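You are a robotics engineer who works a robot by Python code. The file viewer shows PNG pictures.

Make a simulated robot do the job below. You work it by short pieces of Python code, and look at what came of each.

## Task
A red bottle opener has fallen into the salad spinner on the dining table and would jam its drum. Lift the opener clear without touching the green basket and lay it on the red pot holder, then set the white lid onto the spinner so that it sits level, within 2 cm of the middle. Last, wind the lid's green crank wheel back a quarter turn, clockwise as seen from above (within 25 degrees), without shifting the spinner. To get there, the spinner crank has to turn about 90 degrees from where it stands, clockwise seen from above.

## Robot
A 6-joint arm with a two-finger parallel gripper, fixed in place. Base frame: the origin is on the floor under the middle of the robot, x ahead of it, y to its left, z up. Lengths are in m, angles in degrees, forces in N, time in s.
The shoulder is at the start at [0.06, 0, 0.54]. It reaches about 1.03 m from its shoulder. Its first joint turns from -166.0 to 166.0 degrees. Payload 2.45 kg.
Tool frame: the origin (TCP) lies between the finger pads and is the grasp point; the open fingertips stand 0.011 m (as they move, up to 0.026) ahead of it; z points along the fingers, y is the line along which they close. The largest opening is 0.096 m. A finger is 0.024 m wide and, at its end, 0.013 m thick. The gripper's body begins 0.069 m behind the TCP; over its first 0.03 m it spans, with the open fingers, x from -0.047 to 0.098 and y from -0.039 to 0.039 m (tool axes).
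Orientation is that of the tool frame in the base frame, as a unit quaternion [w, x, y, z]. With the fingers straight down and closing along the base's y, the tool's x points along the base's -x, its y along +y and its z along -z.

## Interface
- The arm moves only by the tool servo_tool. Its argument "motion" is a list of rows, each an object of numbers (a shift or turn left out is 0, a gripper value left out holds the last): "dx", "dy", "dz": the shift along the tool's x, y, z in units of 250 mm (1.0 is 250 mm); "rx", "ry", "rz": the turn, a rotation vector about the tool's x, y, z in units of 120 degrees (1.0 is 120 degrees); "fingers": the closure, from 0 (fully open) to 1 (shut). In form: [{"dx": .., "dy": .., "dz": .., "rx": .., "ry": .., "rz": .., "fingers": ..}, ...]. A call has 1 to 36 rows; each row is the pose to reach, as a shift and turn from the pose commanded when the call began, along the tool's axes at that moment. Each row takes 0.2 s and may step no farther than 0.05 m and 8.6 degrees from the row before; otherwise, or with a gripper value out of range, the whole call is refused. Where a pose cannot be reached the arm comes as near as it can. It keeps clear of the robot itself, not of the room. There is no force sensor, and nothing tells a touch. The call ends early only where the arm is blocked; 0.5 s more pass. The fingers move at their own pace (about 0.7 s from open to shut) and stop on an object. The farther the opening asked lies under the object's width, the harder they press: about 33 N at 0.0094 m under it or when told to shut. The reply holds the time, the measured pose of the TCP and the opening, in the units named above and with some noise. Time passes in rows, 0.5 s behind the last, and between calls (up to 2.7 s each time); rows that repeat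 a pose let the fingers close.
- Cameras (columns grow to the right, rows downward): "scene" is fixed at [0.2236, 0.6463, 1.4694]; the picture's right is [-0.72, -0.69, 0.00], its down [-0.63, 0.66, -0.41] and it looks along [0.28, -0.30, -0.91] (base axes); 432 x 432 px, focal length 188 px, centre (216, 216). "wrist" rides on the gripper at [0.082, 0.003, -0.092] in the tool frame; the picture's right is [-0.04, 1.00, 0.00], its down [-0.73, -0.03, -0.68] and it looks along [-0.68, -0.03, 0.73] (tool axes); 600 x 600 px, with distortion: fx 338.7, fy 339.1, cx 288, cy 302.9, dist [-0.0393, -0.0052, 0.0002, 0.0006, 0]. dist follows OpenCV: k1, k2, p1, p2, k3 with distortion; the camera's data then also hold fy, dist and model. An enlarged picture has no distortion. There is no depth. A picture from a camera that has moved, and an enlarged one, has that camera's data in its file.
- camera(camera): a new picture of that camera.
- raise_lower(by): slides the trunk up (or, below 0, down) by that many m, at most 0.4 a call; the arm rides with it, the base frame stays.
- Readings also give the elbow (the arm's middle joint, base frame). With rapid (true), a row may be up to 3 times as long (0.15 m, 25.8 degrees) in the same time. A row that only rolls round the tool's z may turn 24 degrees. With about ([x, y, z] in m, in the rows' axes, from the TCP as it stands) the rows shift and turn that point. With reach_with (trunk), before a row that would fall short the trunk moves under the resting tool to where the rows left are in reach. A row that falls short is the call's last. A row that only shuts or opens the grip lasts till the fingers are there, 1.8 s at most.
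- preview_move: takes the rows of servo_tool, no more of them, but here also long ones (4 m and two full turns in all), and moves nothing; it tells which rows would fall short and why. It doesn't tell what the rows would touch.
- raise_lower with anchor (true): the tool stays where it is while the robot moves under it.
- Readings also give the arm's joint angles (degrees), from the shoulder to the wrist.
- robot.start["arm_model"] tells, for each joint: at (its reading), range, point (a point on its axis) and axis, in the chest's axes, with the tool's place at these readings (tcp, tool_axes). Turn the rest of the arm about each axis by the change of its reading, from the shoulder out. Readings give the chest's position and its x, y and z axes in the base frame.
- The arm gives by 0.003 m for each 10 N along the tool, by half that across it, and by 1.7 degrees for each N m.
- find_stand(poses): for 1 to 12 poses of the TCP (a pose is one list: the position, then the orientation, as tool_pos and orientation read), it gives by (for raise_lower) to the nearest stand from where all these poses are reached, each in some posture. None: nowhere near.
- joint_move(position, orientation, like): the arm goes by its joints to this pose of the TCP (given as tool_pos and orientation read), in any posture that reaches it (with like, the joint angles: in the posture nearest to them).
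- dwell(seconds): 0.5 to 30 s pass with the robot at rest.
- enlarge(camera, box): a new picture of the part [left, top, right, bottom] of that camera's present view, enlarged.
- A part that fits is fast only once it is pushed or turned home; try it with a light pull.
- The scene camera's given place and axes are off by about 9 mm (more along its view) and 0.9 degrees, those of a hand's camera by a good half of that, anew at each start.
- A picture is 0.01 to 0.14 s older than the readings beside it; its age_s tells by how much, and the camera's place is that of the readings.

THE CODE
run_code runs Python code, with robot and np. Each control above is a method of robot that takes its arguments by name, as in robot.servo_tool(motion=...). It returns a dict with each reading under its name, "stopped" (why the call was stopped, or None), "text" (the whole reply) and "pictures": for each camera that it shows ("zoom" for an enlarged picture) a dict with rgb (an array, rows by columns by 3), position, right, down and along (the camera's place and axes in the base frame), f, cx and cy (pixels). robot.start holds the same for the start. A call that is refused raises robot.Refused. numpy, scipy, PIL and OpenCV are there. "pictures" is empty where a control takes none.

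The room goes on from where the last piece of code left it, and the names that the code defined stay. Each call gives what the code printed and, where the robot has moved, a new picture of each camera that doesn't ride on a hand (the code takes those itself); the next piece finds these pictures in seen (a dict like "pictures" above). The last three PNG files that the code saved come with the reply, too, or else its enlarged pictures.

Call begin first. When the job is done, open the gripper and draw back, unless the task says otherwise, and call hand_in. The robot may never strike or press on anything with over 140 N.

Request:
begin()

```text
The code runs in /workdir/runs/start0.
clock: 0.0
tool_pos: [0.6131, -0.0969, 0.8479]
orientation: [0.0, 0.0, 1.0, 0.0]
gripper_width: 0.0957
joint angles: [10.0, 25.7, 0.0, 43.9, 0.0, 110.5, -10.0]
elbow: [0.2733, -0.0377, 0.8969]
trunk travel left (down, up): [-0.075, 0.075]
chest position: [-0.0003, -0.001, 0.5413]
chest axes: [[1.0, 0.0, -0.0001], [0.0, 1.0, 0.0], [0.0001, 0.0, 1.0]]
at 0 s; pictures: scene
```

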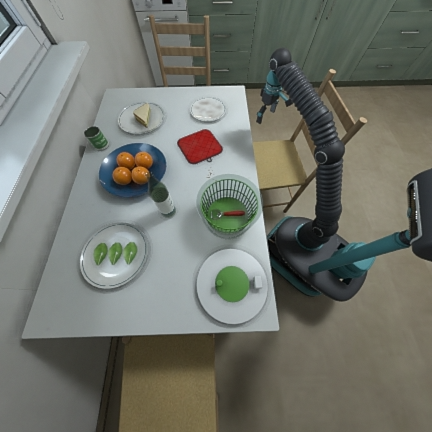

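```python
import json
for k,v in robot.start.items():
    if k!='pictures': print(k, v)
for k,v in robot.start['pictures'].items():
    print(k,{a:b for a,b in v.items() if a!='rgb'})
from PIL import Image
r=robot.enlarge(camera='scene',box=[170,160,290,280]); Image.fromarray(r['pictures']['zoom']['rgb']).save('a.png')
print(r['text']); print({a:b for a,b in r['pictures']['zoom'].items() if a!='rgb'}, r['pictures']['zoom']['rgb'].shape)
r=robot.enlarge(camera='scene',box=[180,230,290,340]); Image.fromarray(r['pictures']['zoom']['rgb']).save('b.png')
r=robot.camera(camera='wrist'); Image.fromarray(r['pictures']['wrist']['rgb']).save('c.png')
print(r['text']); print({a:b for a,b in r['pictures']['wrist'].items() if a!='rgb'})
```

```text
stopped None
text clock: 0.0
tool_pos: [0.6131, -0.0969, 0.8479]
orientation: [0.0, 0.0, 1.0, 0.0]
gripper_width: 0.0957
joint angles: [10.0, 25.7, 0.0, 43.9, 0.0, 110.5, -10.0]
elbow: [0.2733, -0.0377, 0.8969]
trunk travel left (down, up): [-0.075, 0.075]
chest position: [-0.0003, -0.001, 0.5413]
chest axes: [[1.0, 0.0, -0.0001], [0.0, 1.0, 0.0], [0.0001, 0.0, 1.0]]
clock 0.0
tool_pos [0.6131, -0.0969, 0.8479]
orientation [0.0, 0.0, 1.0, 0.0]
gripper_width 0.0957
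joint angles [10.0, 25.7, 0.0, 43.9, 0.0, 110.5, -10.0]
elbow [0.2733, -0.0377, 0.8969]
trunk travel left (down, up) [-0.075, 0.075]
chest position [-0.0003, -0.001, 0.5413]
chest axes [[1.0, 0.0, -0.0001], [0.0, 1.0, 0.0], [0.0001, 0.0, 1.0]]
arm_model {'at': [10.05, 25.69, 0.0, 43.86, 0.0, 110.45, -10.05], 'range': [[-164.0, 164.0], [-84.0, 118.0], [0.0, 0.0], [2.0, 147.0], [-164.0, 164.0], [-115.0, 115.0], [-172.0, 172.0]], 'point': [[0.06, 0.0, -0.1749], [0.0599, 0.0, 0.0001], [0.1132, -0.0095, 0.1125], [0.273, -0.0378, 0.3576], [0.3726, -0.0554, 0.4381], [0.6135, -0.0981, 0.5293], [0.6135, -0.0981, 0.4593]], 'axis': [[0.0001, 0.0, -1.0], [0.1745, 0.9847, 0.0001], [0.0, 0.0, 0.0], [0.1745, 0.9847, 0.0001], [0.9226, -0.1635, 0.3495], [0.1745, 0.9847, 0.0], [0.0, 0.0, -1.0]], 'slides': [False, False, False, False, False, False, False], 'tcp': [0.6135, -0.0981, 0.3077], 'tool_axes': [[-1.0, 0.0, 0.0], [0.0, 1.0, 0.0], [0.0, 0.0, -1.0]]}
scene {'position': array([0.2236, 0.6463, 1.4694]), 'right': array([-0.7241, -0.6897,  0.    ]), 'down': array([-0.6297,  0.6612, -0.4078]), 'along': array([ 0.2813, -0.2953, -0.9131]), 'f': 187.6, 'cx': 216.0, 'cy': 216.0, 'age_s': 0.033}
wrist {'position': array([ 0.5313, -0.0937,  0.9394]), 'right': array([ 0.0391,  0.9992, -0.002 ]), 'down': array([ 0.7343, -0.0274,  0.6783]), 'along': array([ 0.6777, -0.028 , -0.7348]), 'f': 338.7, 'cx': 288.0, 'cy': 302.9, 'fy': 339.1, 'dist': array([-0.0393, -0.0052,  0.0002,  0.0006,  0.    ]), 'model': 'radial', 'age_s': 0.046}
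3.60 times; it has an f, cx and cy of its own
{'position': array([0.2236, 0.6463, 1.4694]), 'right': array([-0.7241, -0.6897,  0.    ]), 'down': array([-0.6297,  0.6612, -0.4078]), 'along': array([ 0.2813, -0.2953, -0.9131]), 'f': 675.3, 'cx': 165.6, 'cy': 201.6, 'age_s': 0.033} (432, 432, 3)
taken
{'position': array([ 0.5313, -0.0937,  0.9394]), 'right': array([ 0.0391,  0.9992, -0.002 ]), 'down': array([ 0.7343, -0.0274,  0.6783]), 'along': array([ 0.6777, -0.028 , -0.7348]), 'f': 338.7, 'cx': 288.0, 'cy': 302.9, 'fy': 339.1, 'dist': array([-0.0393, -0.0052,  0.0002,  0.0006,  0.    ]), 'model': 'radial', 'age_s': 0.046}
at 0 s; pictures: a.png, b.png, c.png
```

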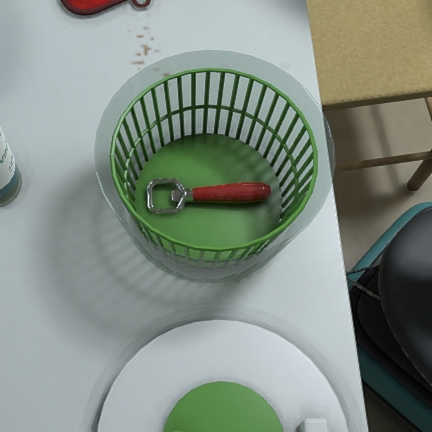

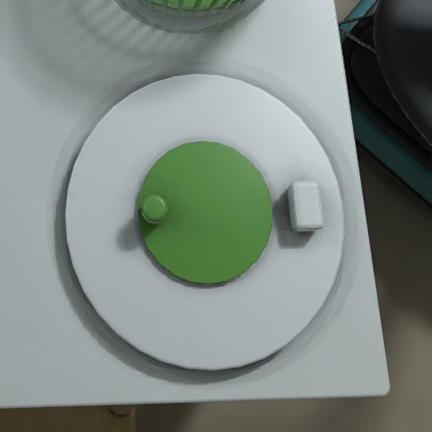

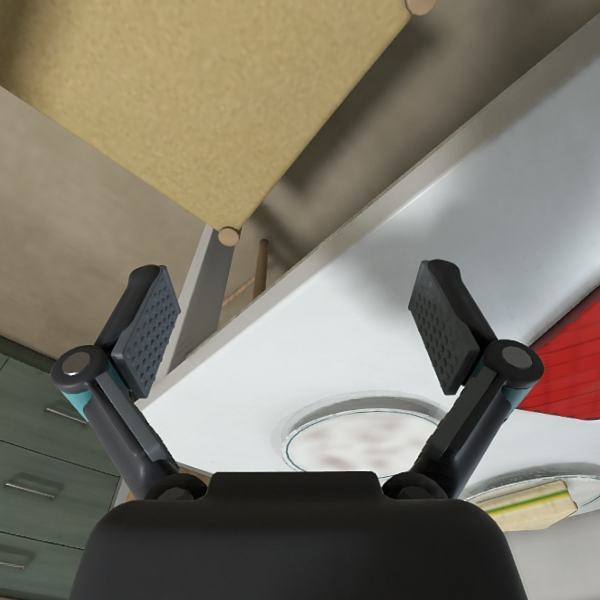

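```python
import cv2
from scipy.spatial.transform import Rotation as Rot
from PIL import Image, ImageDraw
np.set_printoptions(precision=4,suppress=True)
def ray(p,u,v):
    if 'dist' in p and p['dist'] is not None:
        K=np.array([[p['f'],0,p['cx']],[0,p.get('fy',p['f']),p['cy']],[0,0,1]])
        x,y=cv2.undistortPoints(np.array([[[u,v]]],float),K,np.array(p['dist'],float))[0,0]
    else:
        x=(u-p['cx'])/p['f'];y=(v-p['cy'])/p['f']
    d=np.array(p['along'])+x*np.array(p['right'])+y*np.array(p['down'])
    return np.array(p['position']),d/np.linalg.norm(d)
def atz(p,u,v,z):
    o,d=ray(p,u,v); return o+d*(z-o[2])/d[2]
def proj(p,X):
    X=np.atleast_2d(np.array(X,float))-np.array(p['position'])
    c=np.stack([X@np.array(p['right']),X@np.array(p['down']),X@np.array(p['along'])],1)
    K=np.array([[p['f'],0,p['cx']],[0,p.get('fy',p['f']),p['cy']],[0,0,1]])
    dist=np.array(p['dist'],float) if p.get('dist') is not None else np.zeros(5)
    return cv2.projectPoints(c,np.zeros(3),np.zeros(3),K,dist)[0][:,0]
def tri(obs):
    A=np.zeros((3,3));b=np.zeros(3);R=[ray(*o) for o in obs]
    for o,d in R:
        M=np.eye(3)-np.outer(d,d);A+=M;b+=M@o
    X=np.linalg.solve(A,b)
    return X,[float(np.linalg.norm(np.cross(X-o,d))) for o,d in R]
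S0=robot.start['pictures']['scene'];W0=robot.start['pictures']['wrist']
for n,(u,v) in dict(c1=(107,88),c2=(246,85),c3=(279,330),c4=(22,338),pot=(200,146),lid=(232,286),open=(228,213),bottle=(167,211),plate=(208,109),chair=(332,72),chair2=(363,120)).items():
    print(n,atz(S0,u,v,.75),atz(S0,u,v,.7))
print(tri([(S0,246,85),(W0,140,410)]))
print(tri([(S0,208,109),(W0,370,445)]))
Image.fromarray(S0['rgb']).resize((1296,1296),Image.LANCZOS).save('a.png')
```

```text
c1 [1.506  0.2546 0.75  ] [1.5951 0.2273 0.7   ]
c2 [ 0.9165 -0.3467  0.75  ] [ 0.9647 -0.4157  0.7   ]
c3 [0.0101 0.5688 0.75  ] [-0.0047  0.5634  0.7   ]
c4 [0.6025 1.164  0.75  ] [0.6288 1.2    0.7   ]
pot [0.7701 0.1895 0.75  ] [0.808  0.1577 0.7   ]
lid [0.2132 0.5738 0.75  ] [0.2125 0.5687 0.7   ]
open [0.4181 0.3686 0.75  ] [0.4316 0.3493 0.7   ]
bottle [0.6121 0.5404 0.75  ] [0.6391 0.5331 0.7   ]
plate [ 0.9333 -0.0335  0.75  ] [ 0.9826 -0.0807  0.7   ]
chair [ 0.6035 -0.8274  0.75  ] [ 0.6299 -0.9299  0.7   ]
chair2 [ 0.2605 -0.5528  0.75  ] [ 0.2631 -0.6361  0.7   ]
(array([ 0.8745, -0.2848,  0.766 ]), [0.024526745160025957, 0.024526745160025808])
(array([ 0.9146, -0.0156,  0.768 ]), [0.0008117185414530575, 0.0008117185414532598])
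at 0 s; pictures: a.png
```

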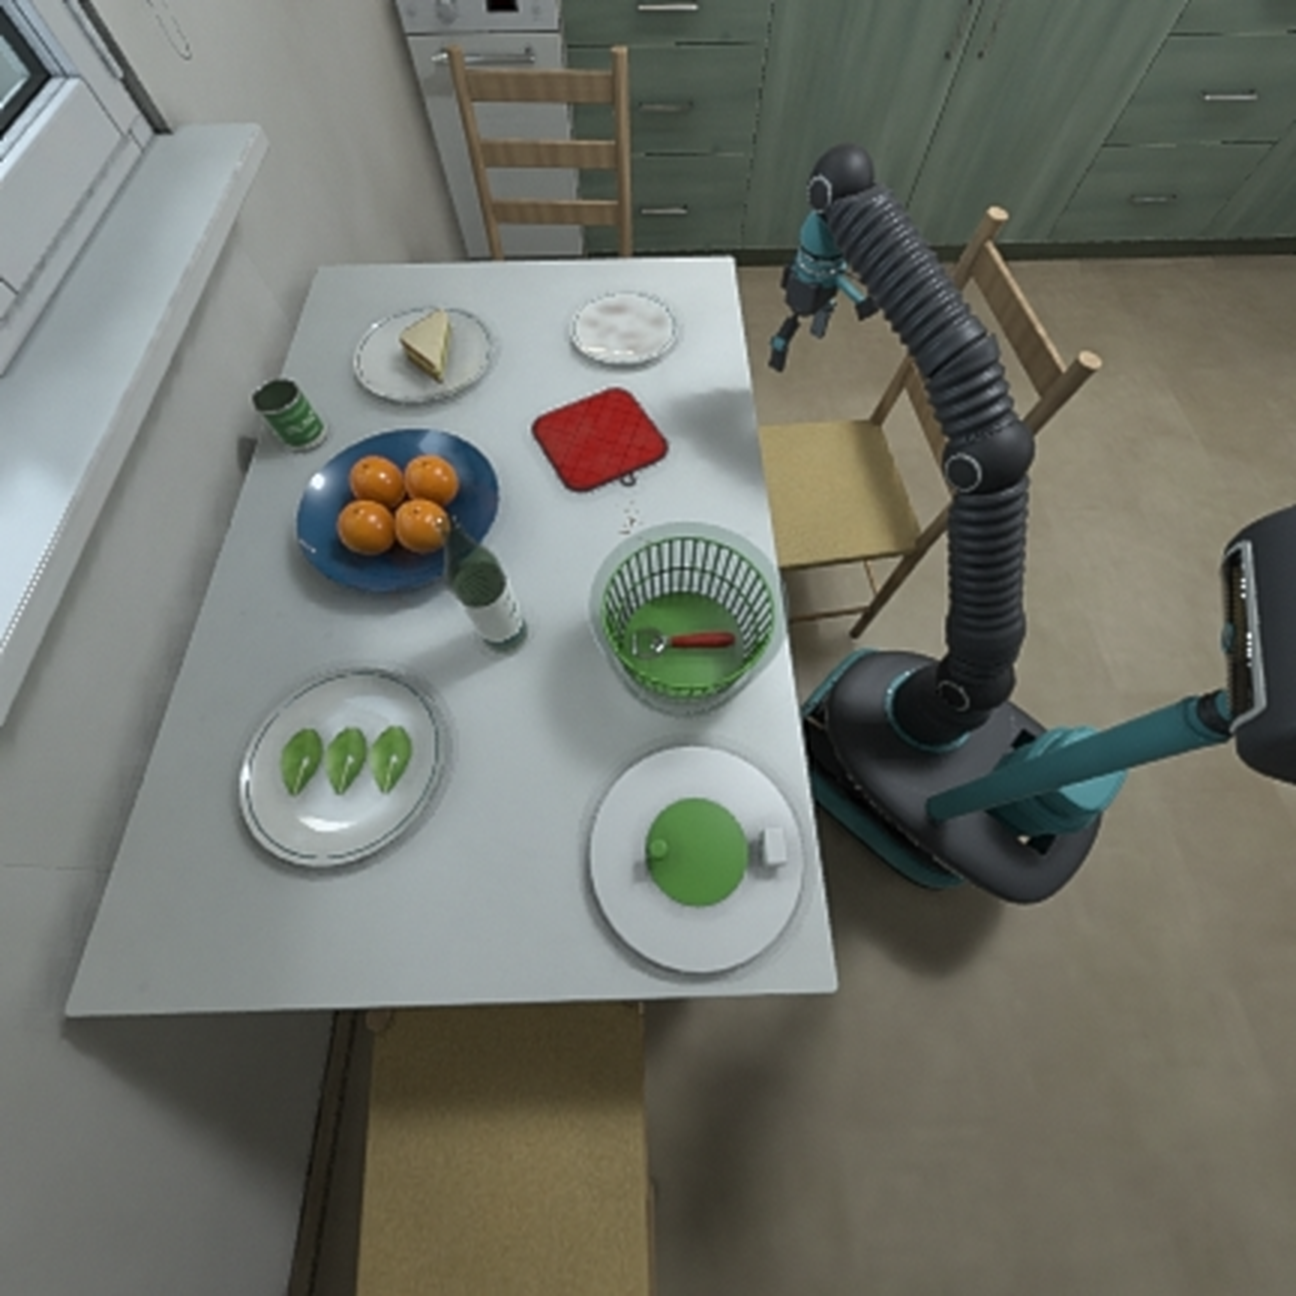

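```python
from scipy.optimize import least_squares
AM=robot.start['arm_model']
AT=np.array(AM['at']);RNG=np.array(AM['range']);PT=np.array(AM['point']);AX=np.array(AM['axis'])
CH=np.array([0,0,0.5403])
def fk(q,ch=None,pts=False):
    ch=CH if ch is None else ch
    R=np.eye(3);t=np.zeros(3);P=[]
    for i in range(7):
        P.append(R@PT[i]+t+ch)
        if i==2: continue
        Ri=Rot.from_rotvec(AX[i]/np.linalg.norm(AX[i])*np.radians(q[i]-AT[i])).as_matrix()
        t=t+R@(PT[i]-Ri@PT[i]);R=R@Ri
    p=R@np.array(AM['tcp'])+t+ch;Rt=R@np.array(AM['tool_axes']).T
    return (p,Rt,P) if pts else (p,Rt)
IDX=[0,1,3,4,5,6]
def ik(p,R,q0,ch=None):
    def f(x):
        q=np.zeros(7);q[IDX]=x;pp,RR=fk(q,ch)
        return np.r_[(pp-p)*10,Rot.from_matrix(RR@R.T).as_rotvec()]
    x0=np.clip(np.array(q0,float)[IDX],RNG[IDX,0]+.01,RNG[IDX,1]-.01)
    s=least_squares(f,x0,bounds=(RNG[IDX,0],RNG[IDX,1]))
    q=np.zeros(7);q[IDX]=s.x
    return q,np.linalg.norm(s.fun)
def Rdown(az,tilt=0,taz=0):
    # az: azimuth of tool x (camera side); tilt: fingers lean toward azimuth taz
    a=np.radians(az);x=np.array([np.cos(a),np.sin(a),0]);z=np.array([0,0,-1.]);R=np.stack([x,np.cross(z,x),z],1)
    b=np.radians(taz);d=np.array([np.cos(b),np.sin(b),0]);ax=np.cross(z,d)
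    return Rot.from_rotvec(ax*np.radians(tilt)).as_matrix()@R
def q2R(q): return Rot.from_quat([q[1],q[2],q[3],q[0]]).as_matrix()
def R2q(R):
    x=Rot.from_matrix(R).as_quat();return [float(x[3]),float(x[0]),float(x[1]),float(x[2])]
chU=CH+[0,0,.075]
for xy in [(0.42,0.37),(0.21,0.57),(0.77,0.19),(0.35,0.3),(0.15,0.5)]:
    for z in [0.78,0.9,0.95,1.0,1.05]:
        az=np.degrees(np.arctan2(xy[1],xy[0]-.06))
        print(xy,z,*ik(np.r_[xy,z],Rdown(az+180),[-az,20,0,50,0,110,0],chU))
print(robot.preview_move(motion=[{'dz':-0.4}])['text'])
```

```text
(0.42, 0.37) 0.78 [-45.7783  12.6802   0.      84.8832   0.0045  82.435   -0.0044] 7.211863823844361e-13
(0.42, 0.37) 0.9 [-45.7784  15.2214   0.      63.3518   0.0051 101.4251  -0.0045] 2.252465665948364e-14
(0.42, 0.37) 0.95 [-45.7785  18.8718   0.      50.0386   0.0055 111.0879  -0.0044] 7.547444048020785e-13
(0.42, 0.37) 1.0 [-45.7785  20.4972   0.      39.4386   0.0058 115.      -0.0044] 0.093280755319806
(0.42, 0.37) 1.05 [-45.7784  20.7532   0.      31.2081   0.0061 115.      -0.0044] 0.2425577292911949
(0.21, 0.57) 0.78 [-75.2492  23.716    0.      69.0475   0.0061  87.2323  -0.0052] 4.6169820478425355e-10
(0.21, 0.57) 0.9 [-75.2491  29.5489   0.      41.2506   0.0069 109.1964  -0.005 ] 3.4253778821453714e-13
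(0.21, 0.57) 0.95 [-75.2489  32.2458   0.      28.4476   0.0074 115.      -0.0048] 0.08040272314610805
(0.21, 0.57) 1.0 [-75.2486  32.1585   0.      20.7917   0.008  115.      -0.0046] 0.2289873539281713
(0.21, 0.57) 1.05 [-75.2481  32.8679   0.      11.9495   0.0091 115.      -0.0043] 0.3969237375994673
(0.77, 0.19) 0.78 [-14.9787  56.0903   0.      11.4564   0.0028 106.3968  -0.0021] 0.11761511399108433
(0.77, 0.19) 0.9 [-14.9791  47.6734   0.      11.4579   0.003  100.2631  -0.0021] 0.3973712131748365
(0.77, 0.19) 0.95 [-14.9792  44.4894   0.      11.4545   0.0031  96.5623  -0.0021] 0.5286430523268776
(0.77, 0.19) 1.0 [-14.9794  41.5501   0.      11.4561   0.0032  92.2305  -0.0021] 0.666814553297043
(0.77, 0.19) 1.05 [-14.9794  38.8922   0.      11.4543   0.0035  87.3063  -0.0022] 0.8110880237100889
(0.35, 0.3) 0.78 [-45.9631  -1.0458   0.     101.5228   0.0044  79.5214  -0.0057] 3.877285781141398e-09
(0.35, 0.3) 0.9 [-45.9633   0.2663   0.      82.1451   0.005   97.5869  -0.0058] 1.8786224669205836e-14
(0.35, 0.3) 0.95 [-45.9634   2.5436   0.      71.7659   0.0053 105.6889  -0.0057] 8.030717086916131e-12
(0.35, 0.3) 1.0 [-45.9635   6.2858   0.      58.9693   0.0056 114.7433  -0.0056] 6.049431060418342e-07
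(0.35, 0.3) 1.05 [-45.9634   6.2751   0.      51.0522   0.0058 115.      -0.0057] 0.1402756763856005
(0.15, 0.5) 0.78 [-79.7877  11.5079   0.      86.4352   0.006   82.0522  -0.0064] 9.655020899255802e-13
(0.15, 0.5) 0.9 [-79.7875  13.8685   0.      65.226    0.0067 100.9009  -0.0063] 4.224768594603975e-14
(0.15, 0.5) 0.95 [-79.7874  17.2957   0.      52.3743   0.0071 110.3255  -0.0061] 9.027763666631052e-14
(0.15, 0.5) 1.0 [-79.7872  19.2749   0.      41.259    0.0075 115.      -0.006 ] 0.08207641047512125
(0.15, 0.5) 1.05 [-79.7869  19.4812   0.      33.0985   0.0081 115.      -0.0059] 0.23038352038361426
would fall short: row 1 (row 1: joint 5 at its end (1 is at the shoulder); short by 0.08 m and 0.0 degrees; no clear posture reaches the last pose from here; with reach_with the robot looks for a place from which the rows are in reach)
at 0 s; pictures: scene
```

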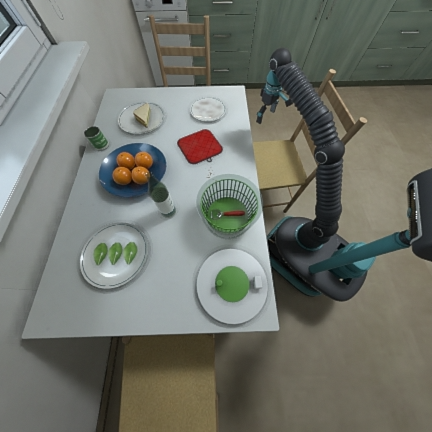

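```python
ST={}
def upd(r,reset=False):
    ST['r']=r;ST['p']=np.array(r['tool_pos']);ST['R']=q2R(r['orientation']);ST['q']=np.array(r['joint angles']);ST['ch']=np.array(r['chest position']);ST['w']=r['gripper_width']
    if reset: ST['cp']=ST['p'].copy();ST['cR']=ST['R'].copy()
def show():
    print('p',ST['p'],'cmd',ST['cp'],'rot err',np.degrees(Rot.from_matrix(ST['R']@ST['cR'].T).as_rotvec()).round(2),'w',ST['w'],'q',ST['q'],'ch',ST['ch'][2],'stopped',ST['r']['stopped'],'t',ST['r']['clock'])
def interp(p0,R0,p1,R1,step,astep):
    rv=Rot.from_matrix(R0.T@R1).as_rotvec()
    n=max(1,int(np.ceil(max(np.linalg.norm(p1-p0)/step,np.degrees(np.linalg.norm(rv))/astep))))
    return [(p0+(p1-p0)*i/n,R0@Rot.from_rotvec(rv*i/n).as_matrix()) for i in range(1,n+1)]
def mkrows(poses,f=None):
    rows=[]
    for p,R in poses:
        d=ST['cR'].T@(p-ST['cp'])/.25;rv=np.degrees(Rot.from_matrix(ST['cR'].T@R).as_rotvec())/120
        row=dict(zip(['dx','dy','dz','rx','ry','rz'],map(float,np.r_[d,rv])))
        if f is not None: row['fingers']=float(f)
        rows.append(row)
    return rows
def check(poses,verbose=True):
    q=ST['q'];ok=True;mx=0
    for i,(p,R) in enumerate(poses):
        q1,e=ik(p,R,q,ST['ch']);mx=max(mx,np.abs(q1-q).max());q=q1
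        if e>2e-3:
            ok=False
            if verbose: print('IK short',i,p,q.round(1),e)
            break
    if verbose: print('end q',q.round(1),'max dq',round(mx,1))
    return ok
def run(poses,f=None,chk=True):
    if chk and not check(poses): raise Exception('not reachable')
    for i in range(0,len(poses),36):
        ch=poses[i:i+36]
        r=robot.servo_tool(motion=mkrows(ch,f))
        ST['cp'],ST['cR']=ch[-1][0].copy(),ch[-1][1].copy()
        upd(r)
        if r['stopped'] or np.linalg.norm(ST['p']-ST['cp'])>.02:
            print('!!',r['text']);upd(r,True);show();raise Exception('stopped')
    show();return r
def path(wps,step=.025,astep=5):
    p0,R0=ST['cp'],ST['cR'];out=[]
    for p,R in wps:
        p=np.array(p,float) if p is not None else p0;R=R0 if R is None else R
        out+=interp(p0,R0,p,R,step,astep);p0,R0=p,R
    return out
def go(p=None,R=None,f=None,step=.025,astep=5): return run(path([(p,R)],step,astep),f)
def grip(f,n=1):
    r=robot.servo_tool(motion=[{'fingers':float(f)}]*n);upd(r);show();return r
PIC={}
def snap(name,cam='wrist'):
    p=robot.camera(camera=cam)['pictures'][cam];PIC[name]=p;Image.fromarray(p['rgb']).save(name+'.png');return p
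def zoom(name,cam,box):
    p=robot.enlarge(camera=cam,box=box)['pictures']['zoom'];PIC[name]=p;Image.fromarray(p['rgb']).save(name+'.png');return p
r=robot.raise_lower(by=0.075);print(r['text']);upd(r,True)
ST['cR']=Rdown(180)
go([0.42,0.0,0.975],Rdown(200))
go([0.33,0.2,0.99],Rdown(225))
snap('w1')
```

```text
clock: 1.5
tool_pos: [0.6125, -0.0982, 0.9231]
orientation: [0.0, 0.0, 1.0, 0.0]
gripper_width: 0.0957
joint angles: [10.0, 25.6, 0.0, 44.0, 0.0, 110.4, -10.0]
elbow: [0.2727, -0.0376, 0.9729]
trunk travel left (down, up): [-0.15, 0.0]
chest position: [0.0004, -0.0008, 0.6141]
chest axes: [[1.0, 0.0, -0.0001], [0.0, 1.0, 0.0], [0.0001, 0.0, 1.0]]
end q [ -0.1  -4.1   0.   74.8   0.  109.3 -19.9] max dq 5.8
p [ 0.4206 -0.0006  0.9747] cmd [0.42  0.    0.975] rot err [-0.36  0.05  0.28] w 0.0957 q [ -0.1  -3.9   0.   75.   -0.3 109.  -20.3] ch 0.6141 stopped None t 3.8
end q [-36.7  -6.3   0.   74.5   0.  111.8  -8.3] max dq 4.2
p [0.3312 0.2004 0.9883] cmd [0.33 0.2  0.99] rot err [ 0.    0.   -0.23] w 0.0957 q [-36.6  -6.2   0.   74.9   0.  111.5  -8.3] ch 0.6141 stopped None t 6.1
at 6 s; pictures: scene, w1.png
```

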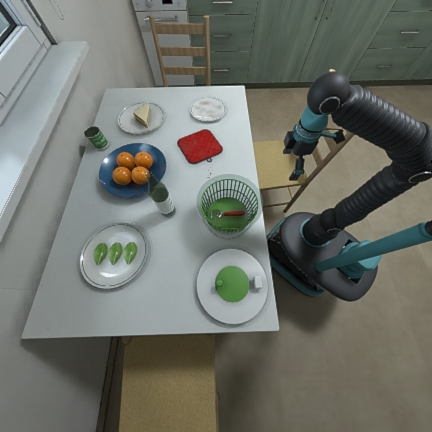

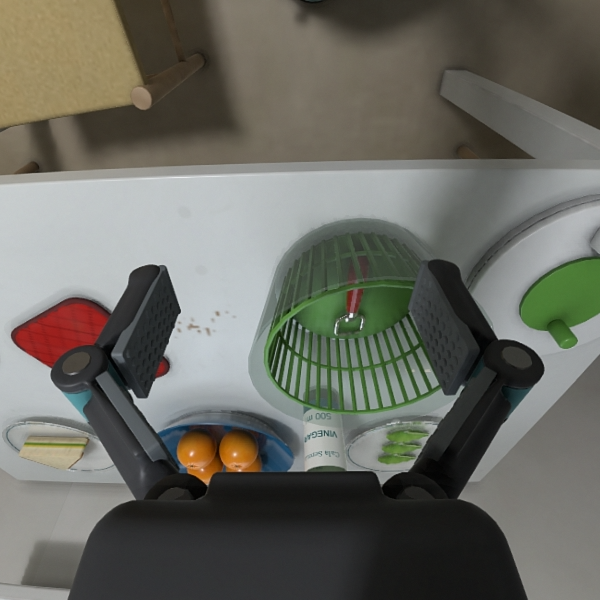

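```python
go([0.385,0.31,0.985],Rdown(225))
snap('w2')
go([0.23,0.40,0.985],Rdown(250))
snap('w3')
go([0.13,0.43,0.93],Rdown(235))
snap('w4')
```

```text
end q [-43.7  10.2   0.   56.2   0.  113.6  -1.3] max dq 4.6
p [0.3856 0.3103 0.9822] cmd [0.385 0.31  0.985] rot err [ 0.    0.   -0.23] w 0.0957 q [-43.6  10.1   0.   56.8   0.1 113.2  -1.1] ch 0.6141 stopped None t 7.7
end q [-67.    7.9   0.   59.3   0.  112.8  -2.9] max dq 3.0
p [0.228  0.4006 0.9845] cmd [0.23  0.4   0.985] rot err [-0.06 -0.32 -0.11] w 0.0957 q [-67.1   7.6   0.   60.   -0.4 112.3  -2.9] ch 0.6141 stopped None t 9.7
end q [-80.8   4.3   0.   72.7   0.  103.   25.8] max dq 5.8
p [0.1305 0.4302 0.9299] cmd [0.13 0.43 0.93] rot err [-0.36 -0.06  0.03] w 0.0957 q [-80.7   4.3   0.   73.   -0.1 103.   25.5] ch 0.6141 stopped None t 11.0
at 11 s; pictures: scene, w2.png, w3.png, w4.png
```

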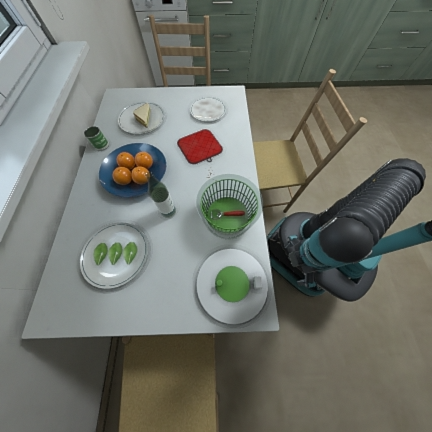

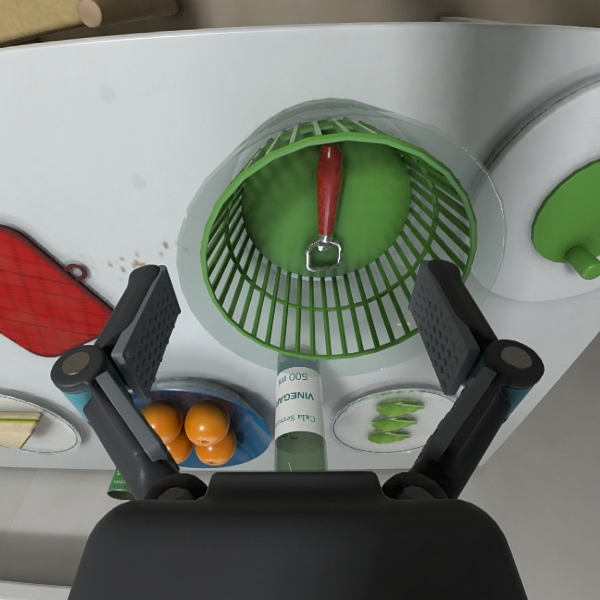

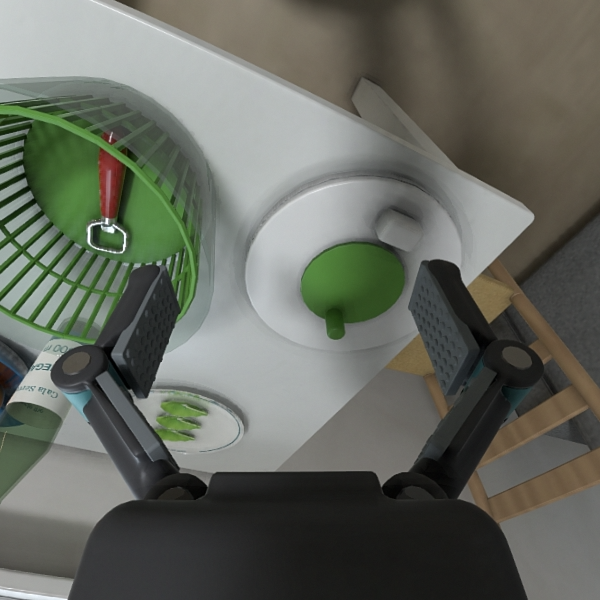

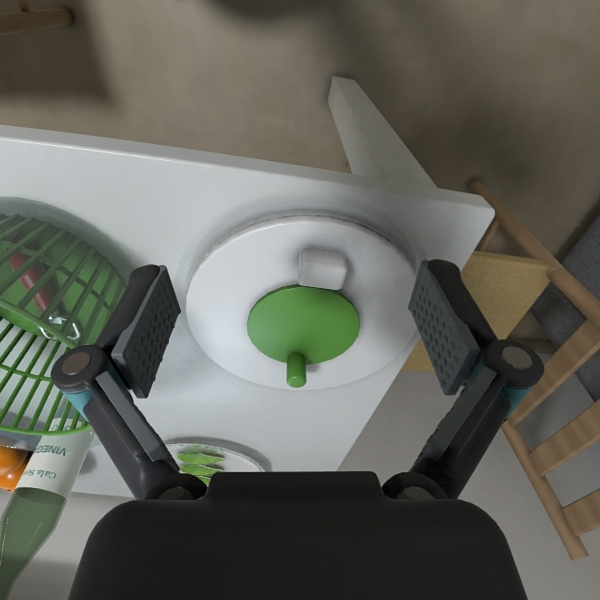

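```python
zoom('z4','wrist',[180,170,430,420])
go([0.10,0.46,0.87],Rdown(235))
snap('w5')
zoom('z5','wrist',[150,170,450,470])
```

```text
end q [-85.1   5.9   0.   80.    0.   94.1  30.1] max dq 3.0
p [0.1018 0.4596 0.8682] cmd [0.1  0.46 0.87] rot err [-0.41  0.04  0.38] w 0.0957 q [-84.9   5.8   0.   80.3   0.   94.2  29.7] ch 0.6141 stopped None t 12.1
at 12 s; pictures: scene, z4.png, w5.png, z5.png
```

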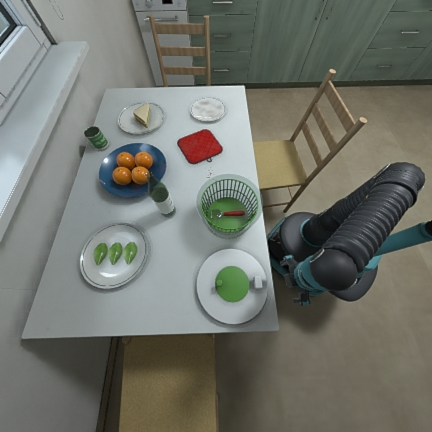

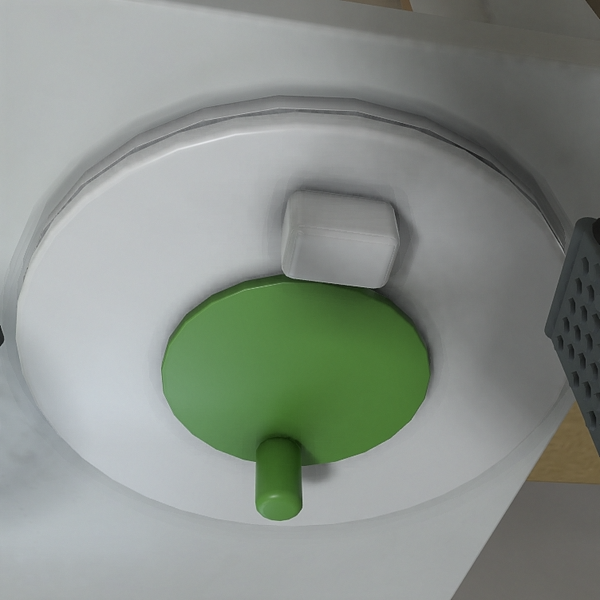

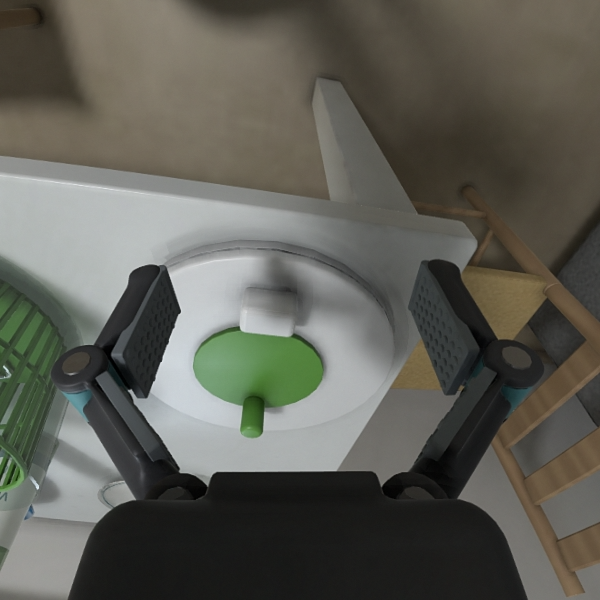

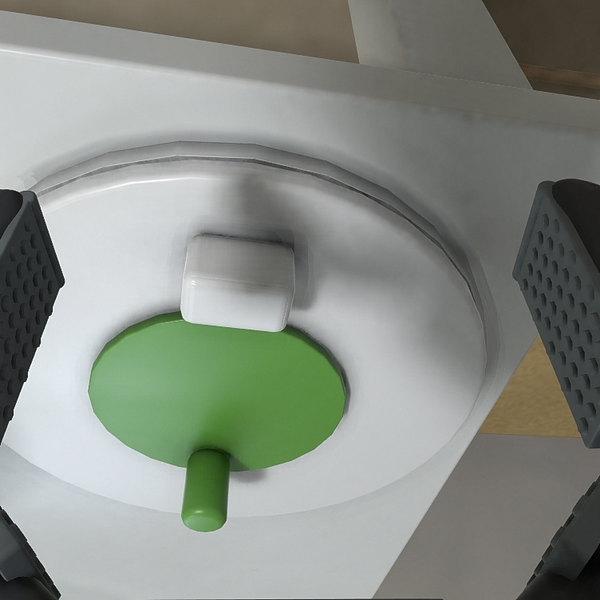

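```python
P=PIC
print('knob',tri([(P['w1'],567,341),(P['w3'],336,334),(P['z4'],279,506),(P['z5'],204,520),(P['w2'],594,270)]))
print('knob w/ scene',tri([(S0,219.2,283.0),(P['z4'],279,506),(P['z5'],204,520)]))
print('opener head',tri([(P['w1'],349,325),(P['w2'],323,258),(P['w3'],107,238)]))
print('opener neck',tri([(P['w1'],352,314),(P['w2'],325,237),(P['w3'],108,218)]))
def crop(name,box,s,out,pts=None):
    im=Image.fromarray(PIC[name]['rgb']).crop(box).resize(((box[2]-box[0])*s,(box[3]-box[1])*s),Image.LANCZOS)
    d=ImageDraw.Draw(im)
    if pts is not None:
        for u,v in pts:
            x=(u+.5-box[0])*s;y=(v+.5-box[1])*s;d.ellipse([x-1.5,y-1.5,x+1.5,y+1.5],fill=(255,0,255))
    im.save(out)
crop('w2',(170,80,520,400),3,'a.png')
crop('w1',(230,200,480,440),4,'b.png')
crop('w3',(0,60,250,380),3,'c.png')
```

```text
knob (array([0.2627, 0.6179, 0.8111]), [0.002768982482763448, 0.002488593148972977, 0.0012828097915037527, 0.0007469781796856662, 0.002156915187716232])
knob w/ scene (array([0.2509, 0.603 , 0.8214]), [0.0003375251635765862, 0.0015237226825998212, 0.0013039521583776358])
opener head (array([0.4583, 0.4319, 0.7645]), [0.0013860551751394903, 0.002448927307026912, 0.0036278583716644556])
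opener neck (array([0.4363, 0.4114, 0.7713]), [0.003239073785472556, 0.0014095998255608754, 0.004467540777719152])
at 12 s; pictures: a.png, b.png, c.png
```

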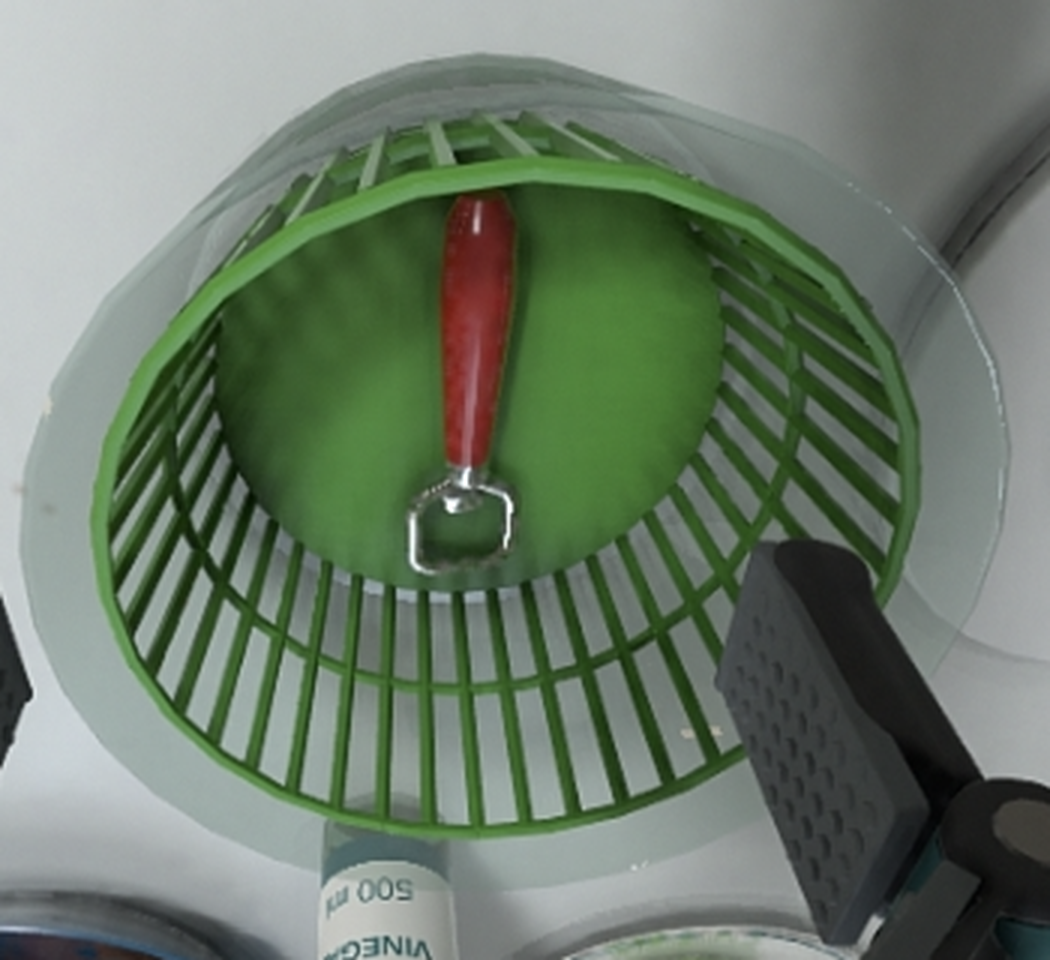

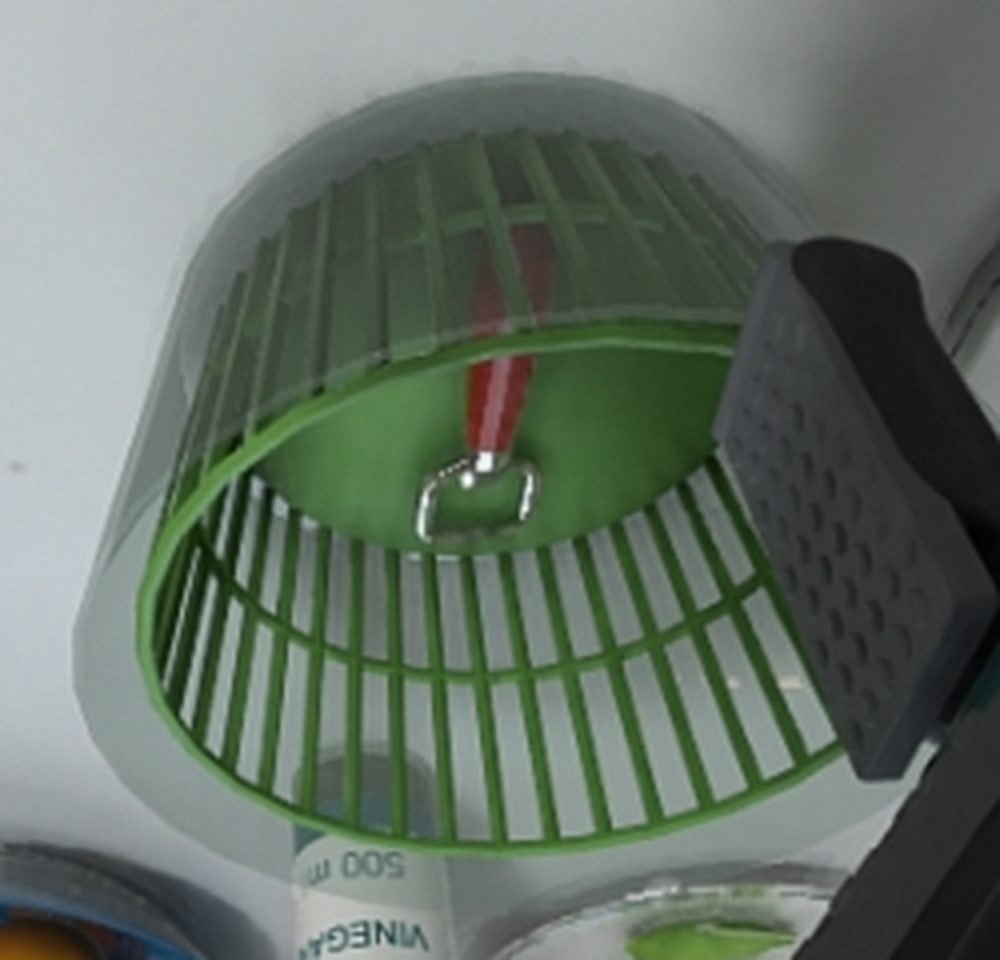

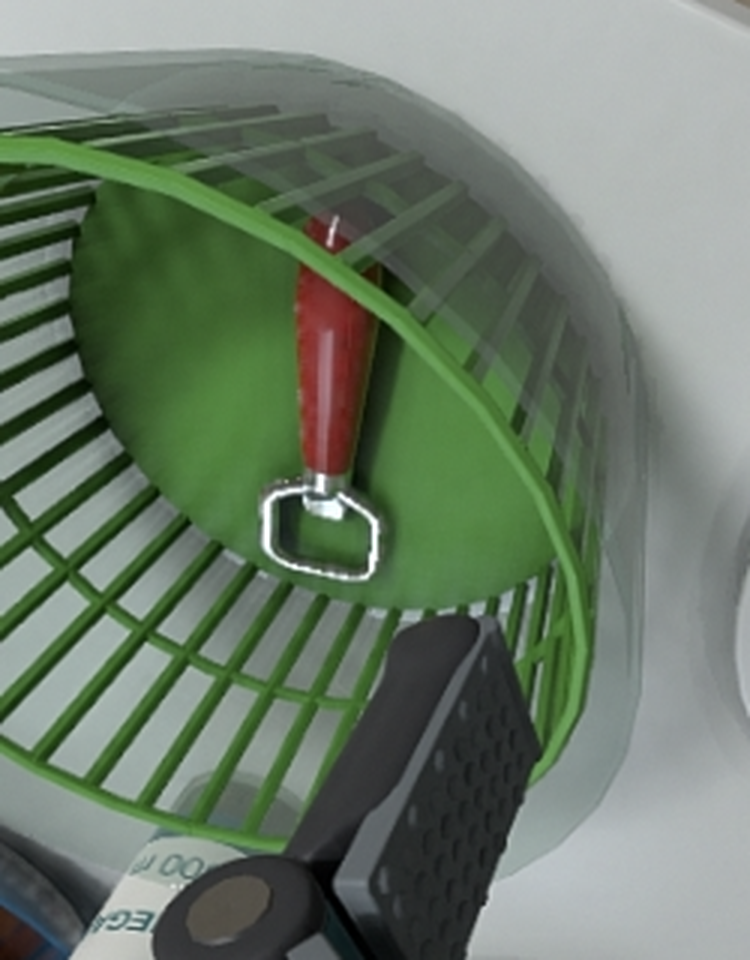

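```python
def uncrop(pts,box,s): return [((x/s)+box[0]-.5,(y/s)+box[1]-.5) for x,y in pts]
rim={'w2':uncrop([(520,168),(640,185),(740,222),(820,280),(880,360),(908,440),(905,520),(700,768),(600,808),(480,830),(370,820),(260,780),(170,710),(115,620),(98,520),(115,430),(170,345),(260,262),(380,197)],(170,80),3),
'w1':uncrop([(620,333),(720,340),(500,347),(400,377),(300,420),(210,487),(155,565),(145,630),(170,715),(230,780),(330,827),(480,850),(620,840),(740,800),(820,755)],(230,200),4),
'w3':uncrop([(40,152),(160,180),(280,235),(390,315),(480,405),(545,500),(578,600),(577,700),(545,765),(250,845),(130,815),(30,768)],(0,60),3)}
floor={'w2':uncrop([(218,340),(222,420),(255,495),(320,558),(400,587),(480,590),(560,572),(640,515),(700,435),(722,340),(712,260)],(170,80),3),
'w1':uncrop([(255,478),(310,520),(380,547),(470,556),(560,543),(640,507),(705,460)],(230,200),4),
'w3':uncrop([(92,210),(70,280),(80,360),(125,450),(200,530),(300,588),(400,608),(490,597),(550,565)],(0,60),3)}
bowl={'w2':uncrop([(850,183),(945,265),(998,380),(1008,460),(995,560),(640,868),(520,890),(230,835),(100,730),(35,620),(22,520),(50,390),(110,295)],(170,80),3),
'w1':uncrop([(75,640),(90,720),(150,800),(250,850),(880,810),(120,540),(400,345),(600,305)],(230,200),4)}
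def fitcirc(obs,x0,PP=None,fixz=None):
    PP=PP or PIC
    def f(x):
        z=x[2] if fixz is None else fixz
        return np.array([np.linalg.norm(atz(PP[k],u,v,z)[:2]-x[:2])-x[3] for k in obs for u,v in obs[k]])/(PP[list(obs)[0]]['position'][2]-z)*.25
    s=least_squares(f,x0);return s.x,np.std(s.fun)
print(fitcirc(rim,[.42,.39,.88,.1]));print(fitcirc(floor,[.42,.39,.77,.08]));print(fitcirc(bowl,[.42,.39,.89,.12]))
go([0.13,0.43,0.95],Rdown(235))
go([0.25,0.25,0.98],Rdown(225))
go(None,Rdown(135),astep=7)
zoom('g1','scene',[260,130,400,270])
```

```text
(array([0.4203, 0.3953, 0.865 , 0.1033]), np.float64(0.0023995812538610693))
(array([0.4197, 0.3956, 0.76  , 0.085 ]), np.float64(0.0019030964244350324))
(array([0.4208, 0.3977, 0.8756, 0.1207]), np.float64(0.0018568952148843583))
end q [-80.8   5.4   0.   68.1   0.  106.4  25.8] max dq 3.4
p [0.1316 0.43   0.9492] cmd [0.13 0.43 0.95] rot err [-0.05  0.1   0.18] w 0.0957 q [-80.5   5.4   0.   68.5   0.1 106.4  25.3] ch 0.6141 stopped None t 13.4
end q [-52.9  -9.9   0.   79.6   0.  110.3   7.9] max dq 4.0
p [0.2526 0.2502 0.9794] cmd [0.25 0.25 0.98] rot err [0.17 0.19 0.18] w 0.0957 q [-52.3  -9.9   0.   79.8   0.3 110.1   7.2] ch 0.6141 stopped None t 15.7
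end q [-52.9  -9.9   0.   79.6   0.  110.3  97.9] max dq 7.6
p [0.2515 0.2495 0.9797] cmd [0.25 0.25 0.98] rot err [-0.06  0.15 -0.03] w 0.0957 q [-52.5  -9.9   0.   80.    0.1 110.   97.5] ch 0.6141 stopped None t 18.8
at 19 s; pictures: scene, g1.png
```

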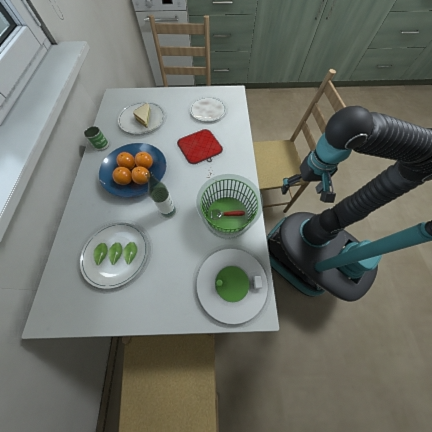

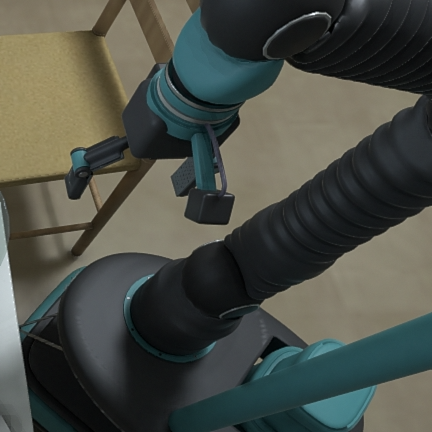

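```python
go(None,Rdown(165),astep=7)
go([0.40,0.37,0.965],Rdown(165))
CAL=[]
def cal(name):
    r=robot.camera(camera='wrist');p=r['pictures']['wrist'];PIC[name]=p;CAL.append(name)
for az in [165,195,225,255,285,315,345,375,395]:
    go([0.40,0.37,0.965],Rdown(az),astep=7);cal('c%d'%az)
def sheet(names,out,n=3,s=400):
    im=Image.new('RGB',(n*s,((len(names)+n-1)//n)*s))
    for i,k in enumerate(names): im.paste(Image.fromarray(PIC[k]['rgb']).resize((s,s),Image.LANCZOS),((i%n)*s,(i//n)*s))
    im.save(out)
sheet(CAL,'a.png')
Image.fromarray(PIC['c395']['rgb']).save('b.png')
```

```text
end q [-52.9  -9.9   0.   79.6   0.  110.3  67.9] max dq 6.0
p [0.2511 0.2515 0.9802] cmd [0.25 0.25 0.98] rot err [-0.1   0.13 -0.06] w 0.0957 q [-52.7  -9.8   0.   79.7   0.  110.2  67.8] ch 0.6141 stopped None t 20.4
end q [-47.5  17.9   0.   48.7   0.  113.3  62.5] max dq 5.8
p [0.4016 0.3702 0.9638] cmd [0.4   0.37  0.965] rot err [-0.08  0.24 -0.06] w 0.0957 q [-47.3  17.8   0.   49.3   0.  113.   62.4] ch 0.6141 stopped None t 22.5
end q [-47.5  17.9   0.   48.8   0.  113.3  62.5] max dq 0.5
p [0.4013 0.3707 0.9637] cmd [0.4   0.37  0.965] rot err [-0.1   0.13 -0.06] w 0.0957 q [-47.3  17.8   0.   49.3   0.  112.9  62.4] ch 0.6141 stopped None t 22.9
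end q [-47.5  17.9   0.   48.7   0.  113.3  32.5] max dq 6.0
p [0.4002 0.3708 0.9638] cmd [0.4   0.37  0.965] rot err [-0.11 -0.01  0.06] w 0.0957 q [-47.4  17.8   0.   49.3  -0.1 113.   32.3] ch 0.6141 stopped None t 24.4
end q [-47.5  17.9   0.   48.7   0.  113.3   2.5] max dq 6.0
p [0.4009 0.3702 0.9635] cmd [0.4   0.37  0.965] rot err [-0.21 -0.09  0.03] w 0.0957 q [-47.4  17.9   0.   49.1  -0.1 113.    2.4] ch 0.6141 stopped None t 25.9
end q [-47.5  17.9   0.   48.8   0.  113.3 -27.5] max dq 6.0
p [0.4008 0.37   0.9638] cmd [0.4   0.37  0.965] rot err [-0.16  0.02  0.14] w 0.0957 q [-47.4  17.9   0.   49.1  -0.1 113.  -27.8] ch 0.6141 stopped None t 27.2
end q [-47.5  17.9   0.   48.8   0.  113.3 -57.5] max dq 6.0
p [0.4007 0.3698 0.964 ] cmd [0.4   0.37  0.965] rot err [-0.16 -0.02 -0.05] w 0.0957 q [-47.4  17.9   0.   49.1  -0.2 113.1 -57.6] ch 0.6141 stopped None t 28.5
end q [-47.5  17.9   0.   48.8   0.  113.3 -87.5] max dq 6.0
p [0.4009 0.3699 0.9639] cmd [0.4   0.37  0.965] rot err [-0.26 -0.02 -0.03] w 0.0957 q [-47.4  17.9   0.   49.1  -0.2 113.1 -87.7] ch 0.6141 stopped None t 29.8
end q [ -47.5   17.9    0.    48.8    0.   113.3 -117.5] max dq 6.0
p [0.4014 0.3712 0.965 ] cmd [0.4   0.37  0.965] rot err [-0.13 -0.1  -0.06] w 0.0957 q [ -47.5   17.8    0.    49.1   -0.3  113.1 -117.8] ch 0.6141 stopped None t 31.3
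end q [ -47.5   17.9    0.    48.7    0.   113.3 -147.5] max dq 6.0
p [0.4014 0.3709 0.9647] cmd [0.4   0.37  0.965] rot err [-0.01  0.11 -0.18] w 0.0957 q [ -47.3   17.8    0.    49.2    0.1  113.1 -147.5] ch 0.6141 stopped None t 32.8
end q [ -47.5   17.9    0.    48.8    0.   113.3 -167.5] max dq 6.7
p [0.4015 0.3717 0.9653] cmd [0.4   0.37  0.965] rot err [-0.29  0.15 -0.09] w 0.0957 q [ -47.4   18.     0.    48.7    0.   113.4 -167.5] ch 0.6141 stopped None t 33.8
at 34 s; pictures: scene, a.png, b.png
```

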